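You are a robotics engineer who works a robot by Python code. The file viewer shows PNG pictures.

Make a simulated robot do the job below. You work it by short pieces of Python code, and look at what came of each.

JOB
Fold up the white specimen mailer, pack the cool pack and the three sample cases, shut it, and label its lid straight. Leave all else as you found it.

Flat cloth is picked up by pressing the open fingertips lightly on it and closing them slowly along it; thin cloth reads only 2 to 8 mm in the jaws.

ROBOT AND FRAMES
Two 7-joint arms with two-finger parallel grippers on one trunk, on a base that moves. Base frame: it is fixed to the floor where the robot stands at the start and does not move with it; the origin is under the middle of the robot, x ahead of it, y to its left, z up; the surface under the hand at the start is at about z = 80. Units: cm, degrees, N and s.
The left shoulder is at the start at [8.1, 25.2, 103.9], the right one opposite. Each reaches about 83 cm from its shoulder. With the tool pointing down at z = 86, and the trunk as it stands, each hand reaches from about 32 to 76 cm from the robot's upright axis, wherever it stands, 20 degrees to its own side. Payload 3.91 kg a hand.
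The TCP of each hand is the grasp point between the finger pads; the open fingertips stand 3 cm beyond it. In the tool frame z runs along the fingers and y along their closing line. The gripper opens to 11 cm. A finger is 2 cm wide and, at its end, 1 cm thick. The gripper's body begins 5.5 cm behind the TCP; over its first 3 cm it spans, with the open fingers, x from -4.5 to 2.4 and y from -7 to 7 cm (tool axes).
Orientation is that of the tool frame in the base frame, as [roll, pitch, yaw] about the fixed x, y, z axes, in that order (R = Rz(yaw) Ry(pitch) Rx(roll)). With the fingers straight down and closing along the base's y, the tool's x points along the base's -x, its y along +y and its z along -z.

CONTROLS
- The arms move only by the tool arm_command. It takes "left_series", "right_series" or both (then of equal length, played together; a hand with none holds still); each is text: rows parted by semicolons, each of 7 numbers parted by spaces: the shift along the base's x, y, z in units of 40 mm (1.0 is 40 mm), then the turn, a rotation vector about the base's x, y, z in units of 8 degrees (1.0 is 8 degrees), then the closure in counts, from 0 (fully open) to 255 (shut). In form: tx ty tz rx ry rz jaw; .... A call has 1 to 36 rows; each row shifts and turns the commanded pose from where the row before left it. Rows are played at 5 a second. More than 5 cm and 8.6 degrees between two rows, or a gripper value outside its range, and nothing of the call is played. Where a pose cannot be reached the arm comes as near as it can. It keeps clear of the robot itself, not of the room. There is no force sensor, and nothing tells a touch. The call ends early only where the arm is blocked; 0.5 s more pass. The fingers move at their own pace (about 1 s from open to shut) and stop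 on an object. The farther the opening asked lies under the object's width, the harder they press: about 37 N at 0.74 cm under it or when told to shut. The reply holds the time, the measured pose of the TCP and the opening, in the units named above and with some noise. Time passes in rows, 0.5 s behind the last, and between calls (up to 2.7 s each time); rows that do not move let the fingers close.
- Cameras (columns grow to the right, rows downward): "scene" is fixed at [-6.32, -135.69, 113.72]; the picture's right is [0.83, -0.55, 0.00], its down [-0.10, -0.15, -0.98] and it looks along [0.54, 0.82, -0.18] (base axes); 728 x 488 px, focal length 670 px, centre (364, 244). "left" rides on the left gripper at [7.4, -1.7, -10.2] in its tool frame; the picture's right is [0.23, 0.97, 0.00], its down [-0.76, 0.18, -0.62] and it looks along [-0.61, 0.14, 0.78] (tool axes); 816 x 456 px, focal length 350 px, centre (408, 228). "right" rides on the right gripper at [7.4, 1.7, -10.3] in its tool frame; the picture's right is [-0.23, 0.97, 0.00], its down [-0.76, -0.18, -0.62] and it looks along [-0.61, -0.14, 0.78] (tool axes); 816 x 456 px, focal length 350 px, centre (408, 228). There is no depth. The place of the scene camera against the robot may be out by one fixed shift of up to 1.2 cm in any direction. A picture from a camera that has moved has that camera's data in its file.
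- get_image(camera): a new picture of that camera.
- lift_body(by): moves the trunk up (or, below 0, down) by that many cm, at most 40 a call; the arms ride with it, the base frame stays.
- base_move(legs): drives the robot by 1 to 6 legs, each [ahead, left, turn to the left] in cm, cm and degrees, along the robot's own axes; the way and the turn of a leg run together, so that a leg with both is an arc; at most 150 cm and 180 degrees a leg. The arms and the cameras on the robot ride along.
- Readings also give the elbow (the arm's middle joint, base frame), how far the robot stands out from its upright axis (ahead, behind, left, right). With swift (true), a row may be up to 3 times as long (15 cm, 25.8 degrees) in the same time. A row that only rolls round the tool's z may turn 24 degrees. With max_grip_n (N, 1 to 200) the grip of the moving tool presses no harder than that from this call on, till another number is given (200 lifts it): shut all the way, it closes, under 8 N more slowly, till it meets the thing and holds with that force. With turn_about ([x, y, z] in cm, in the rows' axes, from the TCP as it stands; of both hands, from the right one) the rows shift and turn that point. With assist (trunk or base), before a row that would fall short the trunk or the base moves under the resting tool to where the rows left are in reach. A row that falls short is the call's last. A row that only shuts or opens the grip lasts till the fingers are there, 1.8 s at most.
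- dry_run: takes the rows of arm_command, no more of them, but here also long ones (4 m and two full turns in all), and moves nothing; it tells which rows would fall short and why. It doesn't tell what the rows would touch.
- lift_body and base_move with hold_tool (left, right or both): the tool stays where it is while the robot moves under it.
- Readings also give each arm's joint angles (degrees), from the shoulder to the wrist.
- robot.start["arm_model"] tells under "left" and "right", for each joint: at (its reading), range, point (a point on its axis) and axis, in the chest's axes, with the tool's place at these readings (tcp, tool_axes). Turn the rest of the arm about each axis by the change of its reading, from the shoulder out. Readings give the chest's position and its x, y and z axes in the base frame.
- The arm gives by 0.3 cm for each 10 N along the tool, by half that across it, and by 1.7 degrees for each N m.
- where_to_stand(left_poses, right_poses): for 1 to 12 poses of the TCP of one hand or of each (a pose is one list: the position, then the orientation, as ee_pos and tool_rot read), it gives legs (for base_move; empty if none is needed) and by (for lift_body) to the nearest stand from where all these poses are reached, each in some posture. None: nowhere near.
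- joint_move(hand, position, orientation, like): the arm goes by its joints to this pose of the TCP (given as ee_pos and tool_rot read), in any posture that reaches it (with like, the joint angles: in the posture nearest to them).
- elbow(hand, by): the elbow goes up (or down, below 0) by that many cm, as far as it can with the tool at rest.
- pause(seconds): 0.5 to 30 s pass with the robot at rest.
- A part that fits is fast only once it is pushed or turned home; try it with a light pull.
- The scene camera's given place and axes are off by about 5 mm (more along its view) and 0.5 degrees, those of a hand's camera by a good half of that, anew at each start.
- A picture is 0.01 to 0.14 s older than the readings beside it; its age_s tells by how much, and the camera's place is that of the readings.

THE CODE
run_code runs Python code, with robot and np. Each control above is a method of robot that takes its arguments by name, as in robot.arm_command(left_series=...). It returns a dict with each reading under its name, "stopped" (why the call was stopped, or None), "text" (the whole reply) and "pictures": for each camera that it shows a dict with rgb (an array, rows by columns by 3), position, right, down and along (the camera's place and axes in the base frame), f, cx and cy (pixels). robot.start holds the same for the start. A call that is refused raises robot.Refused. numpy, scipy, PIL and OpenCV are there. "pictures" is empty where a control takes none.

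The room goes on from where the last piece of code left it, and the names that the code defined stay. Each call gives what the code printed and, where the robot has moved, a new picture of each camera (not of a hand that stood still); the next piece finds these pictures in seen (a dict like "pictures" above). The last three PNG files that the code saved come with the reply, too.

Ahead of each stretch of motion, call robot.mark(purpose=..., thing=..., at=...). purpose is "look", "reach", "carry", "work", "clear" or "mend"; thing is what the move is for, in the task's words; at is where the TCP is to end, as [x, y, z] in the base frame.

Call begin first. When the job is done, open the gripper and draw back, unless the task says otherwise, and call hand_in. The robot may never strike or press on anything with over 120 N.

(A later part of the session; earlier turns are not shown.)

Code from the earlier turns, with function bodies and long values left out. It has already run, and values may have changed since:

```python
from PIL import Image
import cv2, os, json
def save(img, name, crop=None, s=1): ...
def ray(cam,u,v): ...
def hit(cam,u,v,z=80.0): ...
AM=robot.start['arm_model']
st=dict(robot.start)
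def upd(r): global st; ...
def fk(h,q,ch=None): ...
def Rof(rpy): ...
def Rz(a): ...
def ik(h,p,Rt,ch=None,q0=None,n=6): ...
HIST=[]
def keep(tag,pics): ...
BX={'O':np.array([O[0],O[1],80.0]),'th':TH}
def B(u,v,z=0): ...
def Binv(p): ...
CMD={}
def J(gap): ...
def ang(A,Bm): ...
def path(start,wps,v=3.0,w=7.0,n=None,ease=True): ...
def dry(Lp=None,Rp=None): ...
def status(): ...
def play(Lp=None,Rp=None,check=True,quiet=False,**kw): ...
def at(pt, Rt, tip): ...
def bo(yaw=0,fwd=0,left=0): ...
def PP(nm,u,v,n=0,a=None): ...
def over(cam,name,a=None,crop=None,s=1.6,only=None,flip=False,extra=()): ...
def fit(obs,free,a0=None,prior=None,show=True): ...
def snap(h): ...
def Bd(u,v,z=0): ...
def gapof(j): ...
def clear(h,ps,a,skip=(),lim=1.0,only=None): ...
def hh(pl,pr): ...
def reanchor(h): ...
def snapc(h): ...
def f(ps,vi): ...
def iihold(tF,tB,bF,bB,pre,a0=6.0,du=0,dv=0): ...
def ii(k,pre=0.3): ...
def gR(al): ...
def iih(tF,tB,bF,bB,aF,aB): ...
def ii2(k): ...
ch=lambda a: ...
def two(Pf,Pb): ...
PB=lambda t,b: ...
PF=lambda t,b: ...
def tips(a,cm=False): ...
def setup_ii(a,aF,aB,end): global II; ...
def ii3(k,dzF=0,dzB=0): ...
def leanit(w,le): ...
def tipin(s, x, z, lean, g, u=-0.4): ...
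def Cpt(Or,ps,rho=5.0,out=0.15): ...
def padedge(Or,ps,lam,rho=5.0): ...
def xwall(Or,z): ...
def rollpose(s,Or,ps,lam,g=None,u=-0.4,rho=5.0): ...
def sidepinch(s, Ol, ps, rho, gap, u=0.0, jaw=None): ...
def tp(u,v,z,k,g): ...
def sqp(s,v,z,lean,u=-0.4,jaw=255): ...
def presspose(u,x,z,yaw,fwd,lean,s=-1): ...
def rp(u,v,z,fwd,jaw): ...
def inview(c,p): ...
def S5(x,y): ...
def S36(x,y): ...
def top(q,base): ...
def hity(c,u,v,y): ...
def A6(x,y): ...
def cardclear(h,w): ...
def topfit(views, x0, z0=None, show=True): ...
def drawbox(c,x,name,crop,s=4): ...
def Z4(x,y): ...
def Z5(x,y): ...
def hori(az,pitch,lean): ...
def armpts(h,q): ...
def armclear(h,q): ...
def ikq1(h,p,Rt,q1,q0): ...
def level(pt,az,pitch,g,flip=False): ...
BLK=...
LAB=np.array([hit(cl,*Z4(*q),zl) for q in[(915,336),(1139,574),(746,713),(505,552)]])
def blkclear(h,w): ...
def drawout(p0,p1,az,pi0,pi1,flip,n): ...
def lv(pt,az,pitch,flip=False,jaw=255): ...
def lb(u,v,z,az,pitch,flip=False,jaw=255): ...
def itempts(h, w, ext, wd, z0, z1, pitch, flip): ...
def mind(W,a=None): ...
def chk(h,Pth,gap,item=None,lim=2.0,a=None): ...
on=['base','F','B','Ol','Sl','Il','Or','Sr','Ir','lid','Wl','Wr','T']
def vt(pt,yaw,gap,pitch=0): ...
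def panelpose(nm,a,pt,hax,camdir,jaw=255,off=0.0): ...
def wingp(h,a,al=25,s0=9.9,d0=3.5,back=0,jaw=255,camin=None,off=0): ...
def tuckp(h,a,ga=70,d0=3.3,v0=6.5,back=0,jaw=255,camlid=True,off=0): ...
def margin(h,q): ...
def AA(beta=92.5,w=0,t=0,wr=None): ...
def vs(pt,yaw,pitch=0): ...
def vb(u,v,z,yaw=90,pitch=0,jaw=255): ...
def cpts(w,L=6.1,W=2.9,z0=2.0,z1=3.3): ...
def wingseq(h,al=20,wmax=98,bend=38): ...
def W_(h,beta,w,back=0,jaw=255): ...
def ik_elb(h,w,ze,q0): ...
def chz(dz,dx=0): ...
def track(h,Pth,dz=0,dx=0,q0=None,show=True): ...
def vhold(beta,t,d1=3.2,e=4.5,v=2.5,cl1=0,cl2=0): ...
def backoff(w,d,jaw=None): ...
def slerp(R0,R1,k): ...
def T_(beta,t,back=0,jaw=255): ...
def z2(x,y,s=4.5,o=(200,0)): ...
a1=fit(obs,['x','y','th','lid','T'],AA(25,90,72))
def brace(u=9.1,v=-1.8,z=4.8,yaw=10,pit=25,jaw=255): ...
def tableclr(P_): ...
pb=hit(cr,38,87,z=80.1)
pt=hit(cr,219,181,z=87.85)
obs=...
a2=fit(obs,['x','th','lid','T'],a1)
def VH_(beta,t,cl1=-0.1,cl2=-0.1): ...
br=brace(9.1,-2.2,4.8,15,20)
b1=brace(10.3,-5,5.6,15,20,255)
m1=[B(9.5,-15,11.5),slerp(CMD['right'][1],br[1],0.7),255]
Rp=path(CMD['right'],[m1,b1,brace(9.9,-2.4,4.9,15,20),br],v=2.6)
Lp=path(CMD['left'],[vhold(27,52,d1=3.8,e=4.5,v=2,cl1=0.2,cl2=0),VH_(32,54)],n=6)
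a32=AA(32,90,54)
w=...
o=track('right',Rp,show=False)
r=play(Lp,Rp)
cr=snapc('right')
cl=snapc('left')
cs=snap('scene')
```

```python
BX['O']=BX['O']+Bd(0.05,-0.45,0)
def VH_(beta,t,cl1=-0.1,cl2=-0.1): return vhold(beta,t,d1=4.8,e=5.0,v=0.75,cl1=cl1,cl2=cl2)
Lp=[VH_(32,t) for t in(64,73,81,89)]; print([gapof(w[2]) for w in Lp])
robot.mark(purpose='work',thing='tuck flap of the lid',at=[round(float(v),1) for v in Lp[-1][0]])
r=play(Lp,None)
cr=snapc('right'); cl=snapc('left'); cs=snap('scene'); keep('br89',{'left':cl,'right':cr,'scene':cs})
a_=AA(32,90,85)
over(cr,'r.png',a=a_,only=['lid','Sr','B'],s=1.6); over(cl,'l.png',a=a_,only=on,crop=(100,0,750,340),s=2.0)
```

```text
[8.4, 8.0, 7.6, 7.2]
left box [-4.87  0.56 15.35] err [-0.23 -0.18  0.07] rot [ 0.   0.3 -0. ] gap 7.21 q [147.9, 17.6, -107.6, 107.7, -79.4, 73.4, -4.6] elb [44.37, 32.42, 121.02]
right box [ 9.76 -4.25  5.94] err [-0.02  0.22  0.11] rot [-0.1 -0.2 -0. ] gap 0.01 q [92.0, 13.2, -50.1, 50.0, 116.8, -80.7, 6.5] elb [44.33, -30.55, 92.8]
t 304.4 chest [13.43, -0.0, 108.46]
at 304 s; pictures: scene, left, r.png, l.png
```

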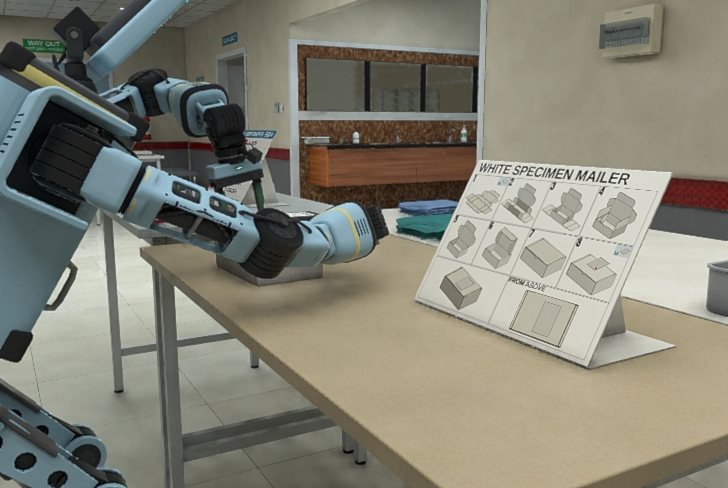

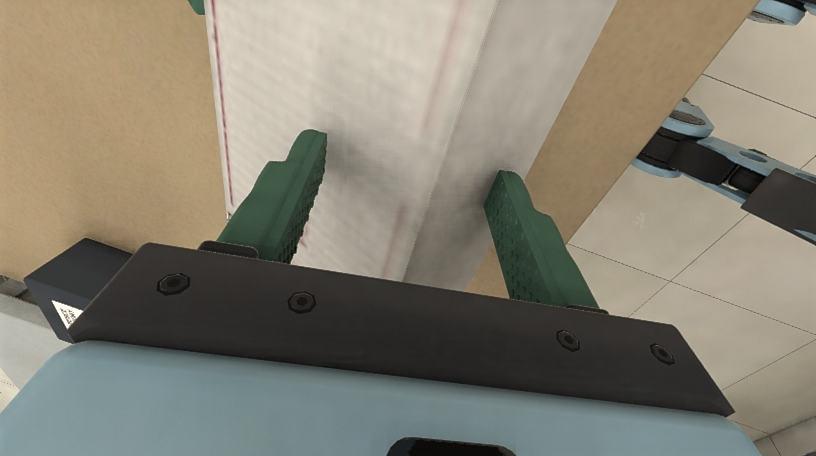

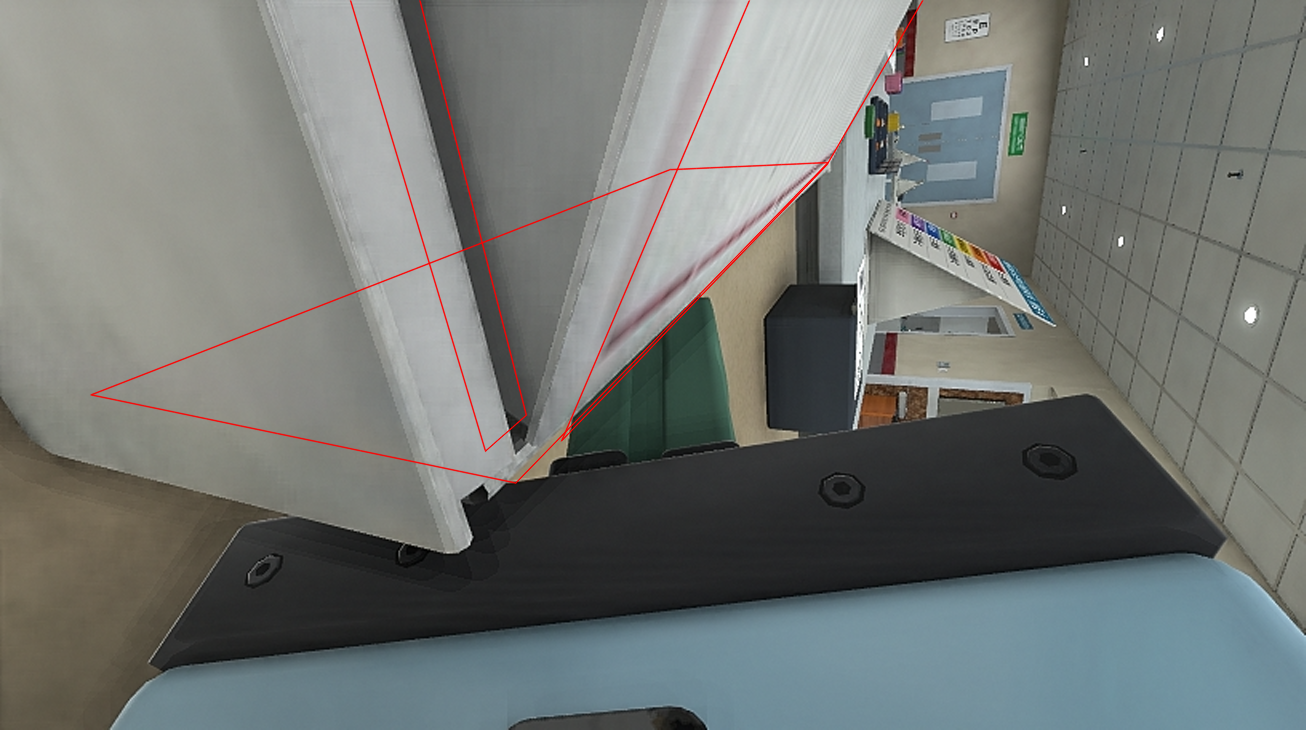

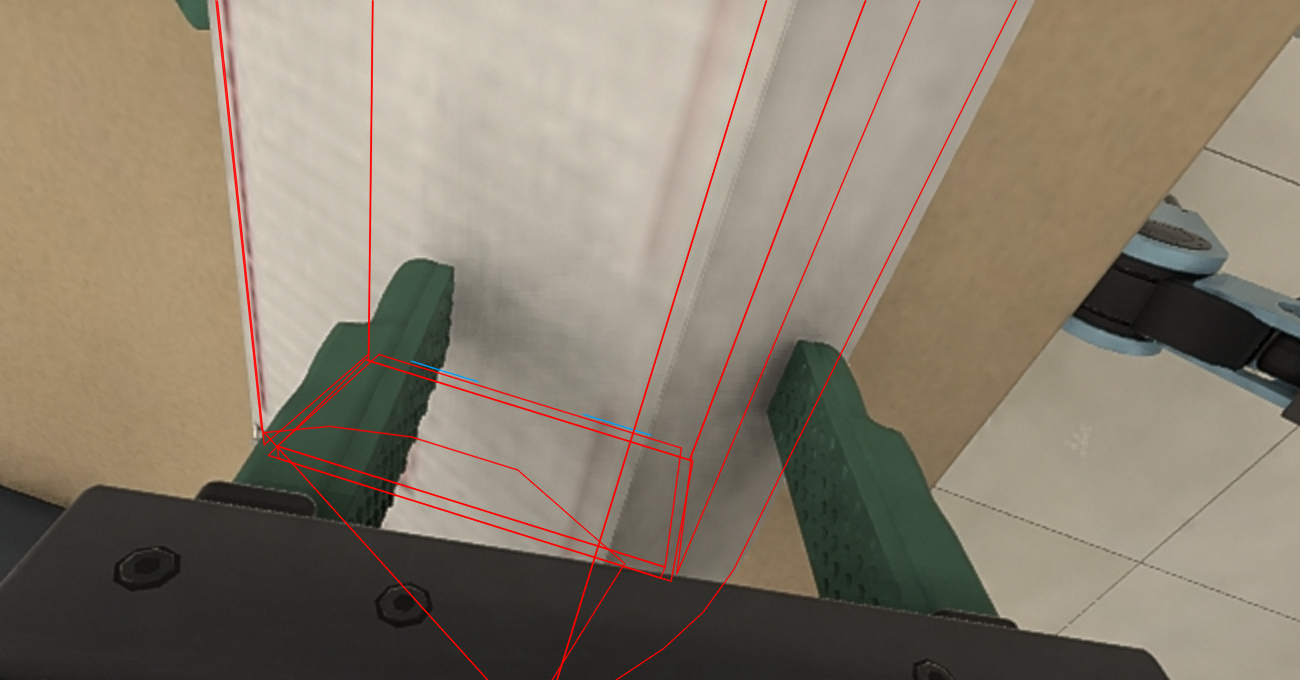

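```python
Lp=[VH_(b,t) for b,t in((32,97),(31.8,105),(31.3,113))]; print([gapof(w[2]) for w in Lp])
r=play(Lp,None)
cr=snapc('right'); cl=snapc('left'); cs=snap('scene'); keep('br113',{'left':cl,'right':cr,'scene':cs})
a_=AA(31,90,107)
over(cl,'l.png',a=a_,only=['F','T','lid'],crop=(300,0,700,310),s=3.2); save(cl,'l2.png',(300,0,700,310),3.2)
```

```text
[6.7, 6.2, 5.6]
left box [-4.5   0.71 14.62] err [-0.11 -0.04  0.05] rot [-0.1  0.3 -0.1] gap 5.69 q [150.2, 17.1, -110.9, 115.5, -93.7, 70.0, 7.5] elb [44.39, 32.17, 121.93]
right box [ 9.78 -4.26  5.92] err [0.   0.21 0.09] rot [ 0.1 -0.3 -0. ] gap 0.01 q [92.0, 13.2, -50.1, 50.0, 116.8, -80.6, 6.4] elb [44.33, -30.55, 92.8]
t 305.4 chest [13.43, -0.02, 108.45]
at 305 s; pictures: scene, left, l.png, l2.png
```

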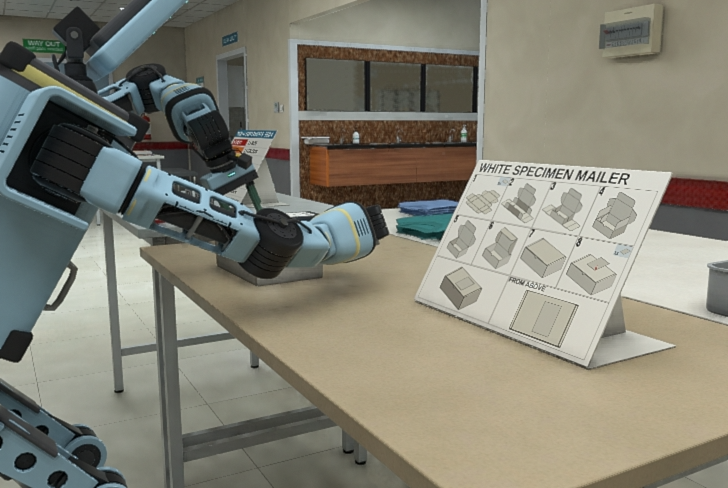

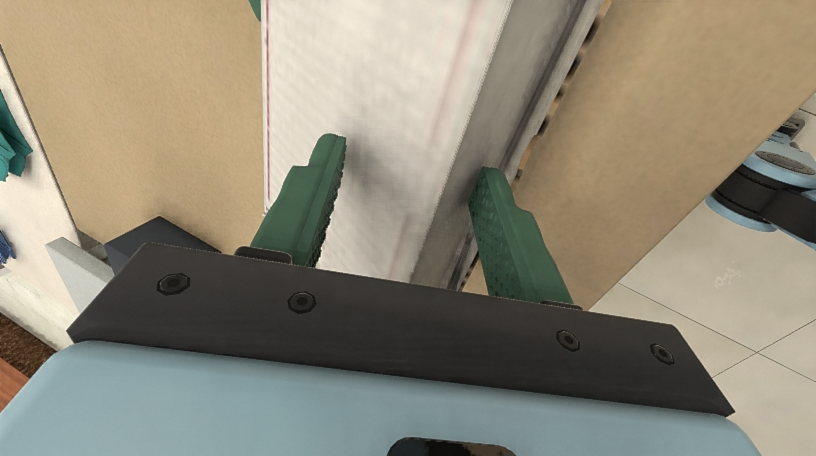

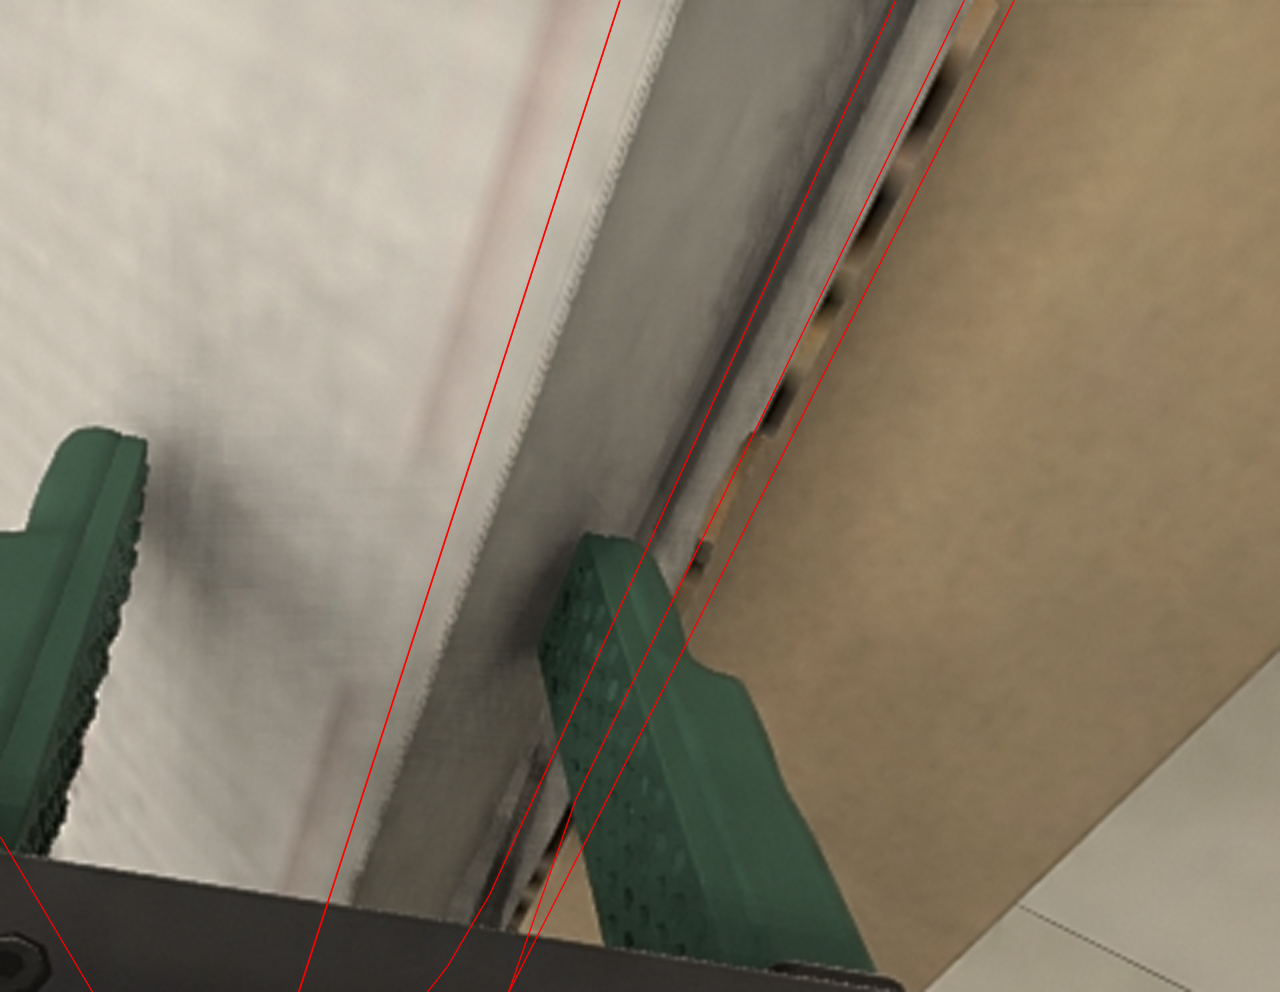

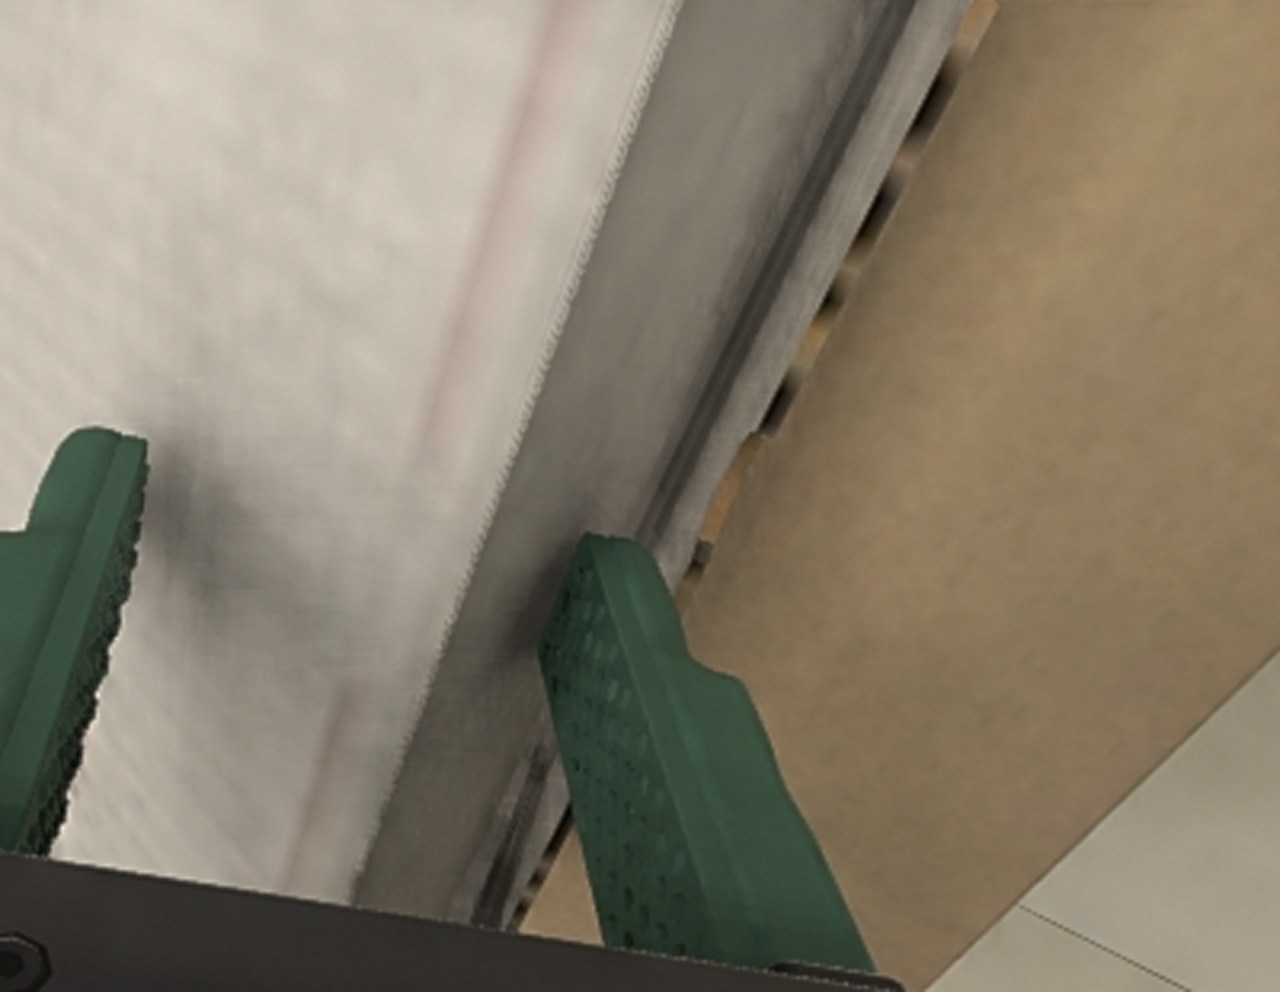

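```python
def backtip(beta,pitch,gap,e=5.0,v=0.75,cl=-0.1):
    P2=PP('lid',30.15-e,v,-0.22-cl,AA(beta,90,100)); Rt=bo(90,pitch,0)
    return [at(P2,Rt,[0,-gap/2,3]),Rt,J(gap)]
j0=CMD['left'][2]; g0=11*(1-j0/255)
Lp=[VH_(b,113) for b in(29.5,26.5,23.5,21)]
p0=np.degrees(np.arcsin((Lp[-1][1][:,2])@Bd(1,0,0))); print(p0,g0,np.linalg.norm(backtip(21,p0,g0)[0]-Lp[-1][0]),ang(backtip(21,p0,g0)[1],Lp[-1][1]))
Lp+=[backtip(*x) for x in((20.5,p0-5,g0),(19.8,p0-12,g0),(18.8,p0-19,g0+0.4),(17,p0-26,g0+0.9),(14,3,g0+1.5),(10,0,g0+2),(6,0,g0+2),(2.5,0,g0+2),(0,0,g0+2))]
bs=[29.5,26.5,23.5,21,20.5,19.8,18.8,17,14,10,6,2.5,0]
for w,b in zip(Lp,bs): print(b,Binv(w[0]).round(2),gapof(w[2]),clear('left',w,AA(b,90,min(100,90+0.55*b)),skip=[('f','lid')],lim=1.0),hh(w,CMD['right']))
robot.mark(purpose='work',thing='lid',at=[round(float(v),1) for v in Lp[-1][0]])
print(dry(Lp,None))
```

```text
33.796912595277455 5.6115939183386665 1.589442370446406e-14 1.9179807838354736e-14
29.5 [-4.6   0.75 14.18] 5.6 [('f+', 'T', -0.0)] 11.0
26.5 [-4.93  0.75 13.52] 5.6 [('f+', 'T', -0.0)] 11.0
23.5 [-5.22  0.75 12.84] 5.6 [('f+', 'T', -0.0)] 10.9
21 [-5.44  0.75 12.26] 5.6 [('f+', 'F', 0.8), ('f+', 'T', -0.0)] 10.8
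20.5 [-5.37  0.75 12.52] 5.6 [('f+', 'F', 0.9), ('f+', 'T', -0.0)] 10.8
19.8 [-5.23  0.75 12.87] 5.6 [('f+', 'T', -0.0)] 10.7
18.8 [-5.24  0.75 13.09] 6.0 [('f+', 'T', 0.4)] 10.6
17 [-5.31  0.75 13.19] 6.5 [] 10.5
14 [-5.53  0.75 12.96] 7.1 [] 10.3
10 [-5.78  0.75 12.46] 7.6 [] 10.1
6 [-5.89  0.75 11.77] 7.6 [] 9.9
2.5 [-5.94  0.75 11.15] 7.6 [] 9.8
0 [-5.95  0.75 10.71] 7.6 [] 9.7
every row is in reach
at 305 s; pictures: scene
```

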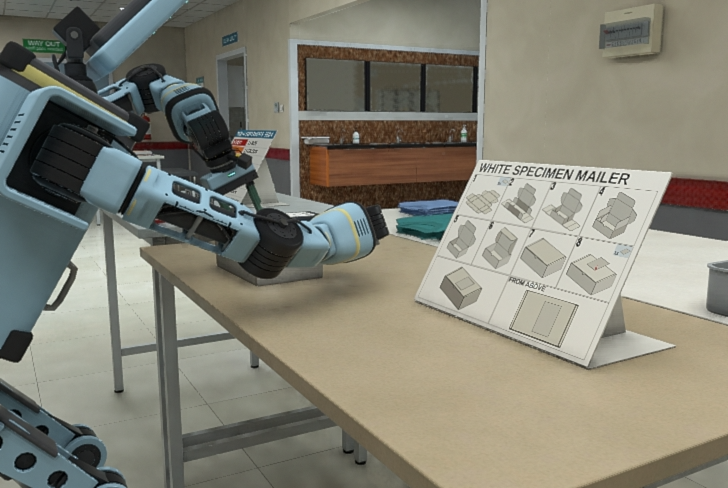

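```python
r=play(Lp,None)
cr=snapc('right'); cl=snapc('left'); cs=snap('scene'); keep('shut1',{'left':cl,'right':cr,'scene':cs})
a_=AA(0,90,90)
over(cl,'l.png',a=a_,only=['F','lid','Sl','Sr'],s=1.6); save(cr,'r.png',s=1.5)
```

```text
left box [-6.    0.71 10.91] err [-0.04 -0.04  0.2 ] rot [-0.3 -0.3 -0.2] gap 7.59 q [141.9, 16.9, -109.3, 104.0, -73.7, 72.9, -9.6] elb [46.08, 32.24, 117.85]
right box [ 9.7  -4.21  5.89] err [-0.08  0.26  0.06] rot [-0.2 -0.1  0.3] gap 0.01 q [92.0, 13.1, -50.2, 49.9, 116.9, -80.9, 6.4] elb [44.81, -30.49, 92.62]
t 308.2 chest [13.45, -0.03, 108.46]
at 308 s; pictures: scene, left, l.png, r.png
```

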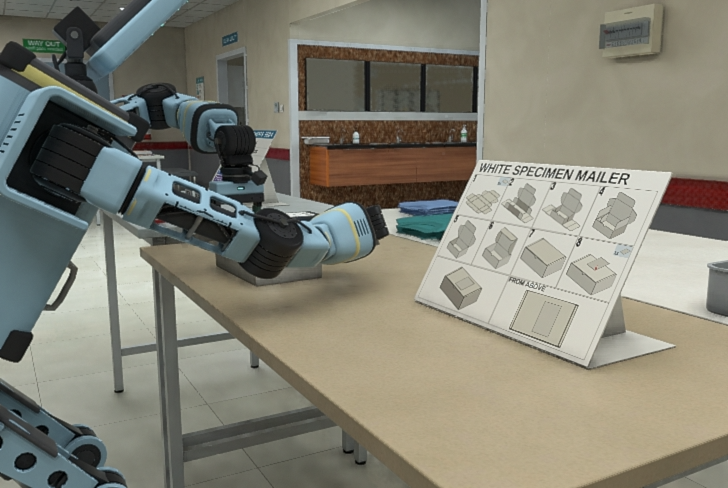

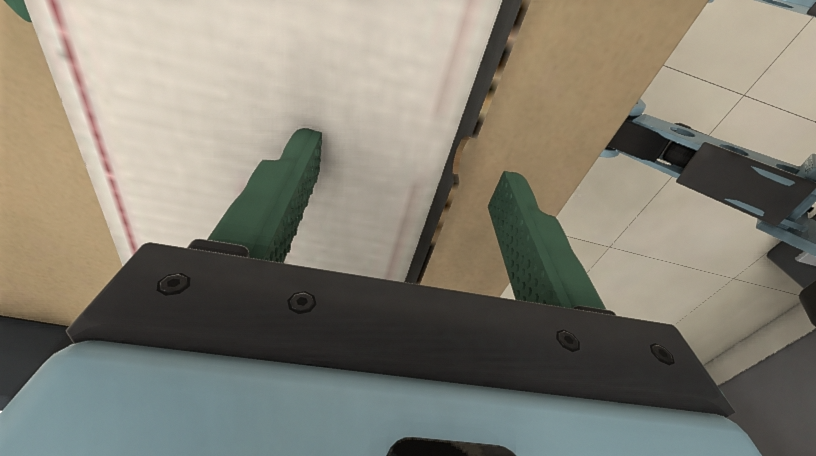

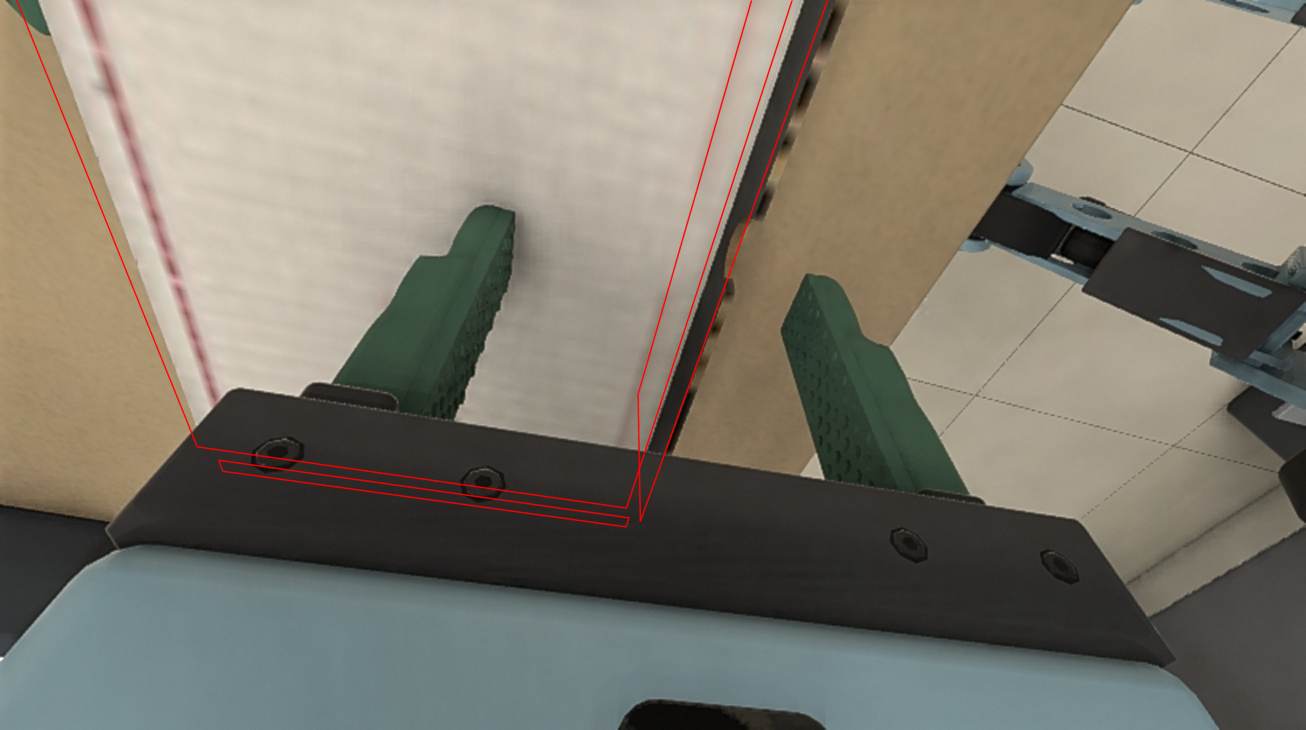

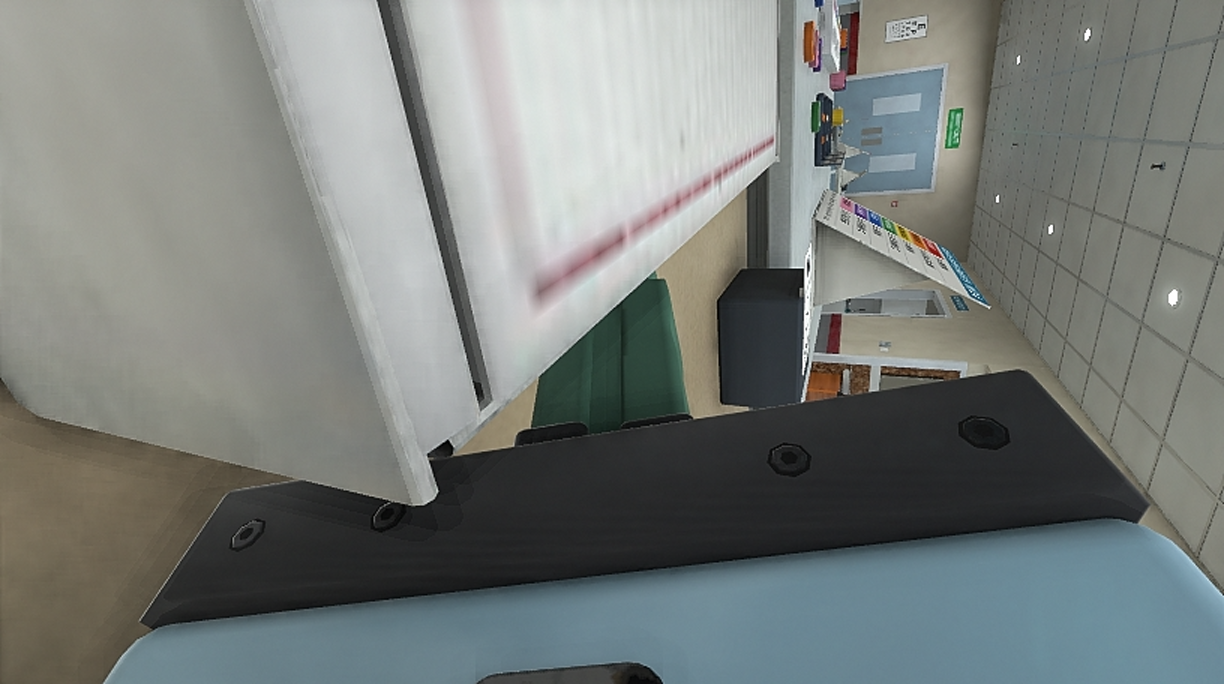

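```python
def plane_line(c,px,v):  # points of an edge that lies in the plane v=const
    o=[]
    for p in px:
        d=ray(c,*p); n=Bd(0,1,0); t=(B(0,v,0)-c['position'])@n/(d@n); o.append(Binv(c['position']+t*d))
    return np.round(o,2)
print('lid edge',plane_line(cr,[(400/1.5,2),(492/1.5,398/1.5)],-11.15)); print('wall inner',plane_line(cr,[(378/1.5,2),(479/1.5,400/1.5)],-11.35))
fr=np.mean([np.asarray(robot.get_image(camera='scene')['pictures']['scene']['rgb'],float) for _ in range(8)],0)
Hm=cv2.getPerspectiveTransform(np.float32([(480,160),(672,172),(588,368),(414,300)]),np.float32([(0,0),(1400,0),(1400,1000),(0,1000)]))
Image.fromarray(cv2.warpPerspective(fr.astype(np.uint8),Hm,(1400,1000),flags=cv2.INTER_CUBIC)).save('card.png')
c0=[h for h in HIST if h[0]=='lifted'][0][1]['left']; save(c0,'lab.png',(430,30,680,280),4)
c1=[h for h in HIST if h[0]=='Lwing'][0][1]['left']; print(LAB,BLK)
```

```text
lid edge [[  4.04 -11.15   7.45]
 [  7.67 -11.15   7.35]]
wall inner [[  4.05 -11.35   7.41]
 [  7.57 -11.35   7.35]]
[[79.04232274 34.17472181 87.38015951]
 [79.69721517 41.84104801 87.38015951]
 [91.30393253 41.09880848 87.38015951]
 [90.5891187  33.329338   87.38015951]] [88.03512718 37.33991431 -4.55133073 10.62053717 11.79581324  7.04666291]
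at 308 s; pictures: card.png, lab.png
```

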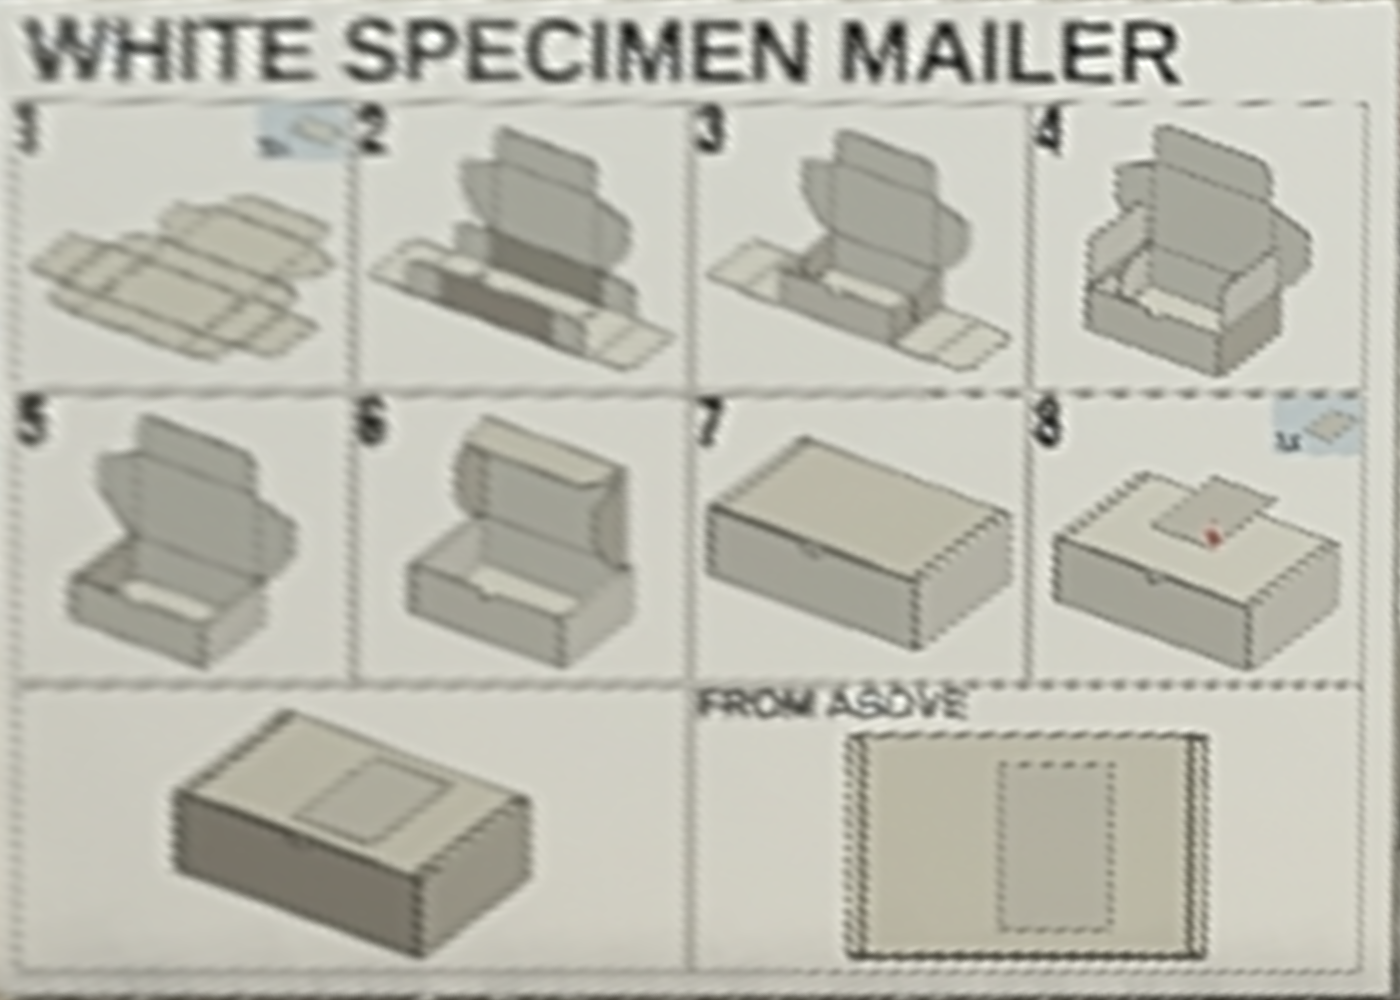

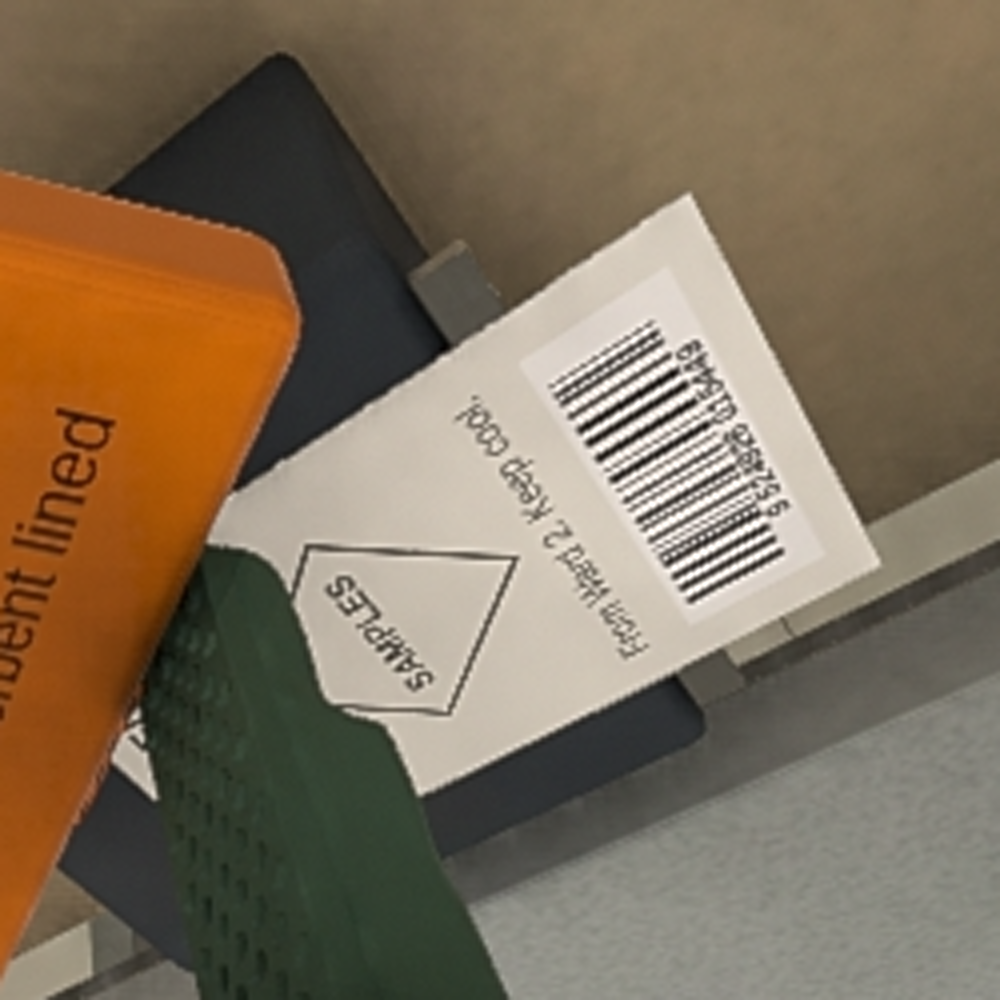

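```python
def flat(pt,az,pit,jaw=255,camright=True,roll=0):
    z=Rz(az)@np.array([np.cos(np.radians(pit)),0,-np.sin(np.radians(pit))]); x=Rz(az)@np.array([0,-1. if camright else 1.,0])
    Rt=np.c_[x,np.cross(z,x),z]@Rz(roll); return [at(pt,Rt,[0,0,3]),Rt,jaw]
lo,hi=np.array(AM['left']['range']).T
rng=np.random.default_rng(1)
for camright in(True,False):
    for nm,w in(('pick',flat([80.9,37.9,87.4],-4.5,2,camright=camright)),('lay',flat(B(-4.4,-2,9.2),BX['th'],7.5,camright=camright))):
        sols=[]
        for k in range(14):
            q0=np.array([110,30,-75,100,rng.choice([-150,0,150]),0,rng.uniform(-150,150)],float); q0[5]=60 if abs(q0[4])>100 else -60
            q,e=ik('left',w[0],w[1],q0=q0,n=1)
            if e<0.05 and not any(np.abs(q-s).max()<40 for s in sols): sols.append(q)
        for q in sols: P_=fk('left',q)[2]; print(camright,nm,q.round(0),'elb',P_[3].round(0),'wr',P_[5].round(1),'table',tableclr(P_))
c=[h for h in HIST if h[0]=='vhold3'][0]; w=[np.array(c[2]['left_ee_pos']),Rof(c[2]['left_tool_rot'])]; g=6.84/2
prof=[(g,3),(g+0.7,3),(g+1.0,2.6),(g+1.0,0),(g+1.6,0),(g+1.6,-5.5),(g,-5.5),(g,3)]
ex=[(w[0]+w[1]@[1,*prof[i]],w[0]+w[1]@[1,*prof[i+1]]) for i in range(len(prof)-1)]
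over(c[1]['right'],'r.png',only=[],crop=(360,70,490,170),s=9,extra=ex)
g=7.59/2; w=CMD['left']; prof=[(g,3),(g+0.7,3),(g+1.0,2.6),(g+1.0,0),(g+1.6,0),(g+1.6,-5.5),(g,-5.5),(g,3)]
ex=[(w[0]+w[1]@[1,s*prof[i][0],prof[i][1]],w[0]+w[1]@[1,s*prof[i+1][0],prof[i+1][1]]) for i in range(len(prof)-1) for s in(1,-1)]
over(cl,'l.png',only=[],crop=(190,110,620,320),s=3.2,extra=ex)
```

```text
True pick [ 60.  46. -30.  89. -14. -17. 155.] elb [29. 48. 87.] wr [59.  39.6 88.2] table 0.5
True pick [ 105.   59. -101.   89.  -44.  -35. -138.] elb [ 34.  52. 101.] wr [59.  39.6 88.2] table 1.4
True pick [ 68.  52. -45.  89. 150.  20.   1.] elb [30. 50. 91.] wr [59.  39.6 88.2] table 1.2
True pick [  55.   35.  -14.   89. -164.   17.  -68.] elb [29. 44. 83.] wr [59.  39.6 88.2] table -0.5
True pick [ 109.   58. -106.   89.  136.   37.   45.] elb [ 34.  52. 102.] wr [59.  39.6 88.2] table 1.4
True lay [ 137.  -10. -132.  127. -155.  115.   57.] elb [ 47.  17. 114.] wr [33.2  0.7 92.1] table 7.0
True lay [ 86.  14. -94. 127. 149. 112.  -8.] elb [42. 30. 88.] wr [33.2  0.7 92.1] table 1.5
True lay [ 50.   7. -66. 127. -52. -85. 143.] elb [27. 27. 76.] wr [33.2  0.7 92.1] table 4.6
False pick [ 112.   58. -111.   89.  -44.  -38.   47.] elb [ 35.  52. 103.] wr [59.  39.6 88.2] table 1.4
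False pick [  54.   34.  -13.   89. -162.   17.  109.] elb [29. 43. 83.] wr [59.  39.6 88.2] table -0.6
False pick [ 109.   58. -106.   89.  136.   37. -135.] elb [ 34.  52. 102.] wr [59.  39.6 88.2] table 1.4
False pick [ 61.  46. -32.  89. 164.  17. 159.] elb [29. 48. 88.] wr [59.  39.6 88.2] table 0.6
False pick [ 53.  29.  -7.  89.  27. -19. -86.] elb [29. 41. 81.] wr [59.  39.6 88.2] table -1.0
False lay [  93.   13. -100.  127.  -25. -115.   -1.] elb [44. 30. 91.] wr [33.2  0.7 92.1] table 4.5
False lay [ 44.   4. -61. 127. 125.  80. 139.] elb [24. 25. 75.] wr [33.2  0.7 92.1] table 5.1
False lay [ 137.  -10. -132.  127. -155.  115. -123.] elb [ 47.  17. 114.] wr [33.2  0.7 92.1] table 7.0
at 308 s; pictures: r.png, l.png
```

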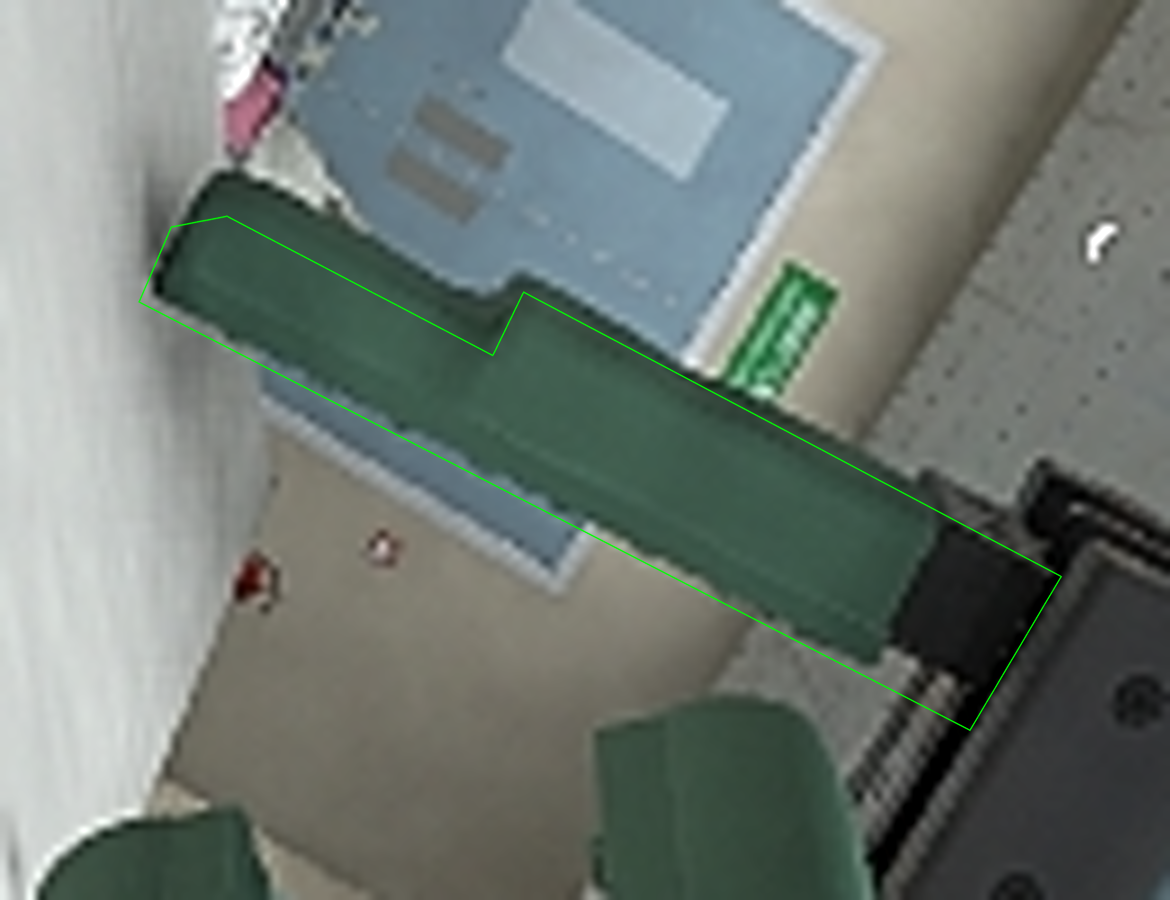

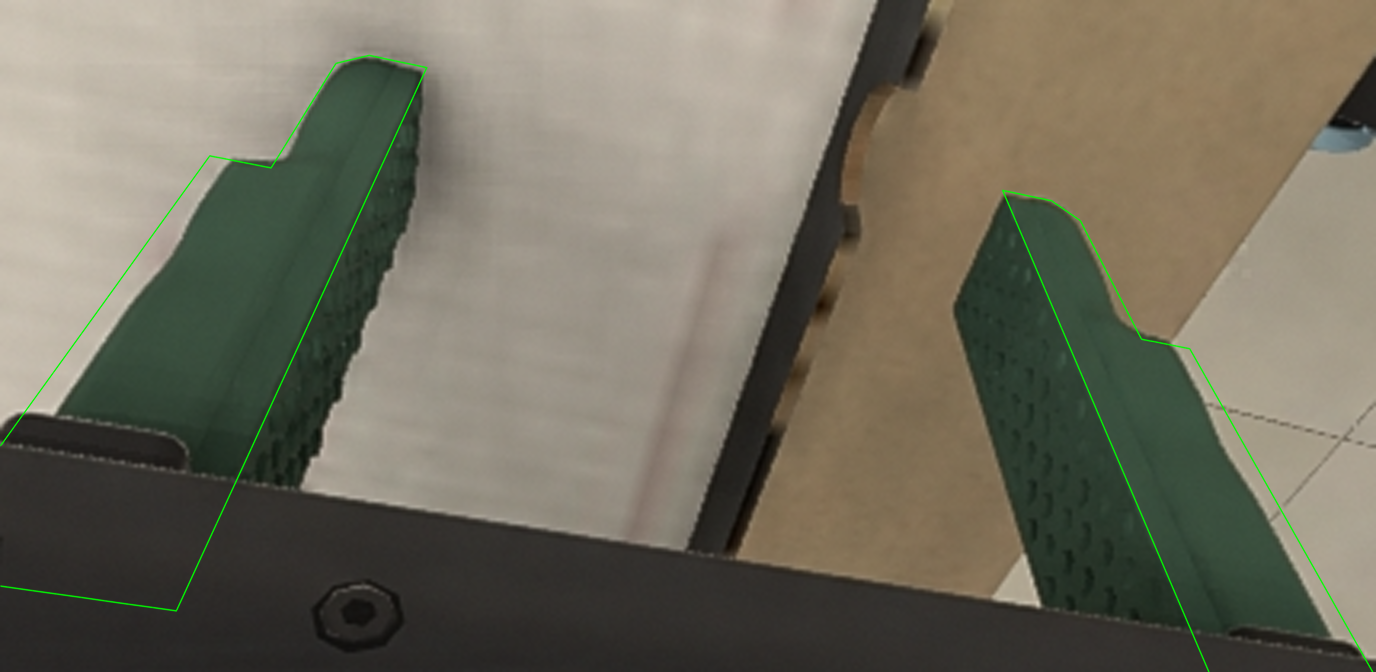

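```python
cb=[h for h in HIST if h[0]=='back'][0][1]['left']; ch_=[h for h in HIST if h[0]=='hoverG'][0][1]['left']
print('other table edge',[hit(cb,*p,z=80).round(0) for p in[(816,147),(600,245)]],'our edge',[hit(cb,*p,z=80).round(0) for p in[(816,92),(560,225)]])
print('things',[hit(cb,*p,z=81).round(0) for p in[(720,345),(780,255),(740,375)]],[hit(ch_,*p,z=81).round(0) for p in[(755,290),(770,352)]])
def rpress(u,v,z,pitch=25,gap=0.0):
    Rt=bo(90,pitch,0); return [at(B(u,v,z),Rt,[0,gap/2+0.7,3]),Rt,J(gap)]
wait=rpress(16.3,-5,16)
Rp=path(CMD['right'],[brace(10.4,-3.6,6.3,15,20),[B(13.5,-8,14),slerp(CMD['right'][1],wait[1],0.3),255],wait],v=3,w=7.5)
a_=AA(0,90,90)
for w in Rp[:7]: print(Binv(w[0]).round(1),clear('right',w,a_,lim=1.3))
Lp=[[CMD['left'][0]+[0,0,-0.2],CMD['left'][1],CMD['left'][2]],[CMD['left'][0]+[0,0,-0.4],CMD['left'][1],CMD['left'][2]]]
Lp+=[Lp[-1]]; Lp+=path(Lp[-1],[[B(-6,1,14),CMD['left'][1],J(7)],[B(-5,9,21),bo(80,15,0),J(4)]],n=8)
print(len(Rp),dry(Lp,[CMD['right']]*3+Rp)); print(min(hh(Lp[min(i+3,len(Lp)-1)],w) for i,w in enumerate(Rp)))
o=track('right',Rp,show=5); print([tableclr(P_) for _,_,P_ in o])
```

```text
other table edge [array([56., 56., 80.]), array([74., 56., 80.])] our edge [array([55., 51., 80.]), array([75., 50., 80.])]
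things [array([71., 87., 81.]), array([61., 69., 81.]), array([ 72., 101.,  81.])] [array([66., 70., 81.]), array([77., 86., 81.])]
[10.6 -5.6  6.6] [('f+', 'B', 0.8), ('f+', 'lid', 1.3), ('f-', 'B', 0.9)]
[11.5 -6.7  8.2] []
[12.2 -7.2  9.8] []
[12.7 -7.6 11.3] []
[13.1 -7.9 12.7] []
[13.4 -8.  13.8] []
[13.7 -8.  14.5] []
18 every row is in reach
7.9
0 [ 93.  13. -50.  47. 117. -83.   6.] 0.0 elb [ 45. -31.  94.] wr [ 74. -21.  93.]
5 [112.   9. -58.  36. 106. -95. -11.] 0.0 elb [ 48. -28. 103.] wr [ 77. -19. 107.]
10 [121.   7. -68.  42.  92. -95. -25.] 0.0 elb [ 49. -26. 108.] wr [ 75. -12. 115.]
15 [126.   8. -79.  60.  76. -89. -32.] 0.0 elb [ 48. -27. 111.] wr [ 69.  -5. 117.]
17 [127.   8. -82.  65.  70. -86. -33.] 0.0 elb [ 48. -27. 111.] wr [ 67.  -3. 116.]
[5.7, 8.0, 11.0, 13.1, 15.0, 16.6, 17.9, 19.0, 19.9, 20.8, 21.5, 22.1, 22.6, 23.0, 23.4, 23.7, 24.0, 24.1]
at 308 s; pictures: scene
```

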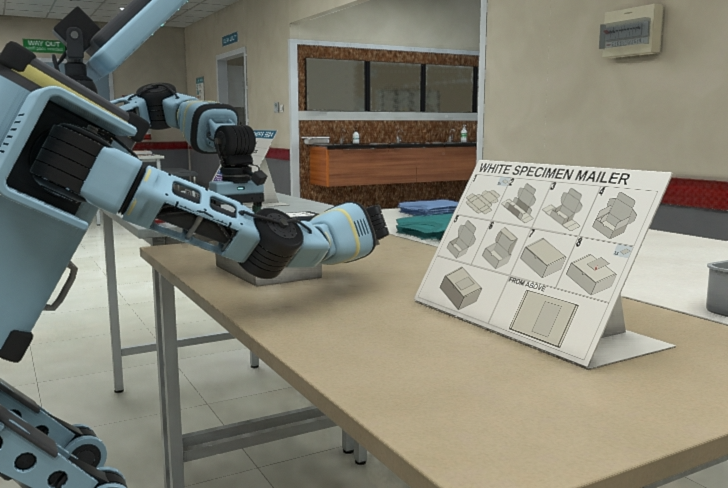

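```python
robot.mark(purpose='work',thing='lid (press home)',at=[round(float(v),1) for v in Lp[1][0]])
r=play(Lp[:2],None)
cr=snapc('right'); keep('home',{'right':cr}); save(cr,'r.png',(150,0,560,340),3)
```

```text
left box [-5.96  0.75 10.59] err [-0.   -0.    0.28] rot [-0.1 -0.3 -0. ] gap 7.59 q [141.6, 16.7, -109.5, 104.0, -74.1, 72.7, -9.2] elb [46.38, 32.07, 117.68]
right box [ 9.69 -4.18  5.89] err [-0.09  0.29  0.06] rot [-0.2 -0.1  0.3] gap 0.01 q [92.0, 13.1, -50.2, 49.9, 116.9, -80.9, 6.4] elb [44.81, -30.49, 92.62]
t 308.9 chest [13.44, -0.0, 108.46]
at 309 s; pictures: scene, left, r.png
```

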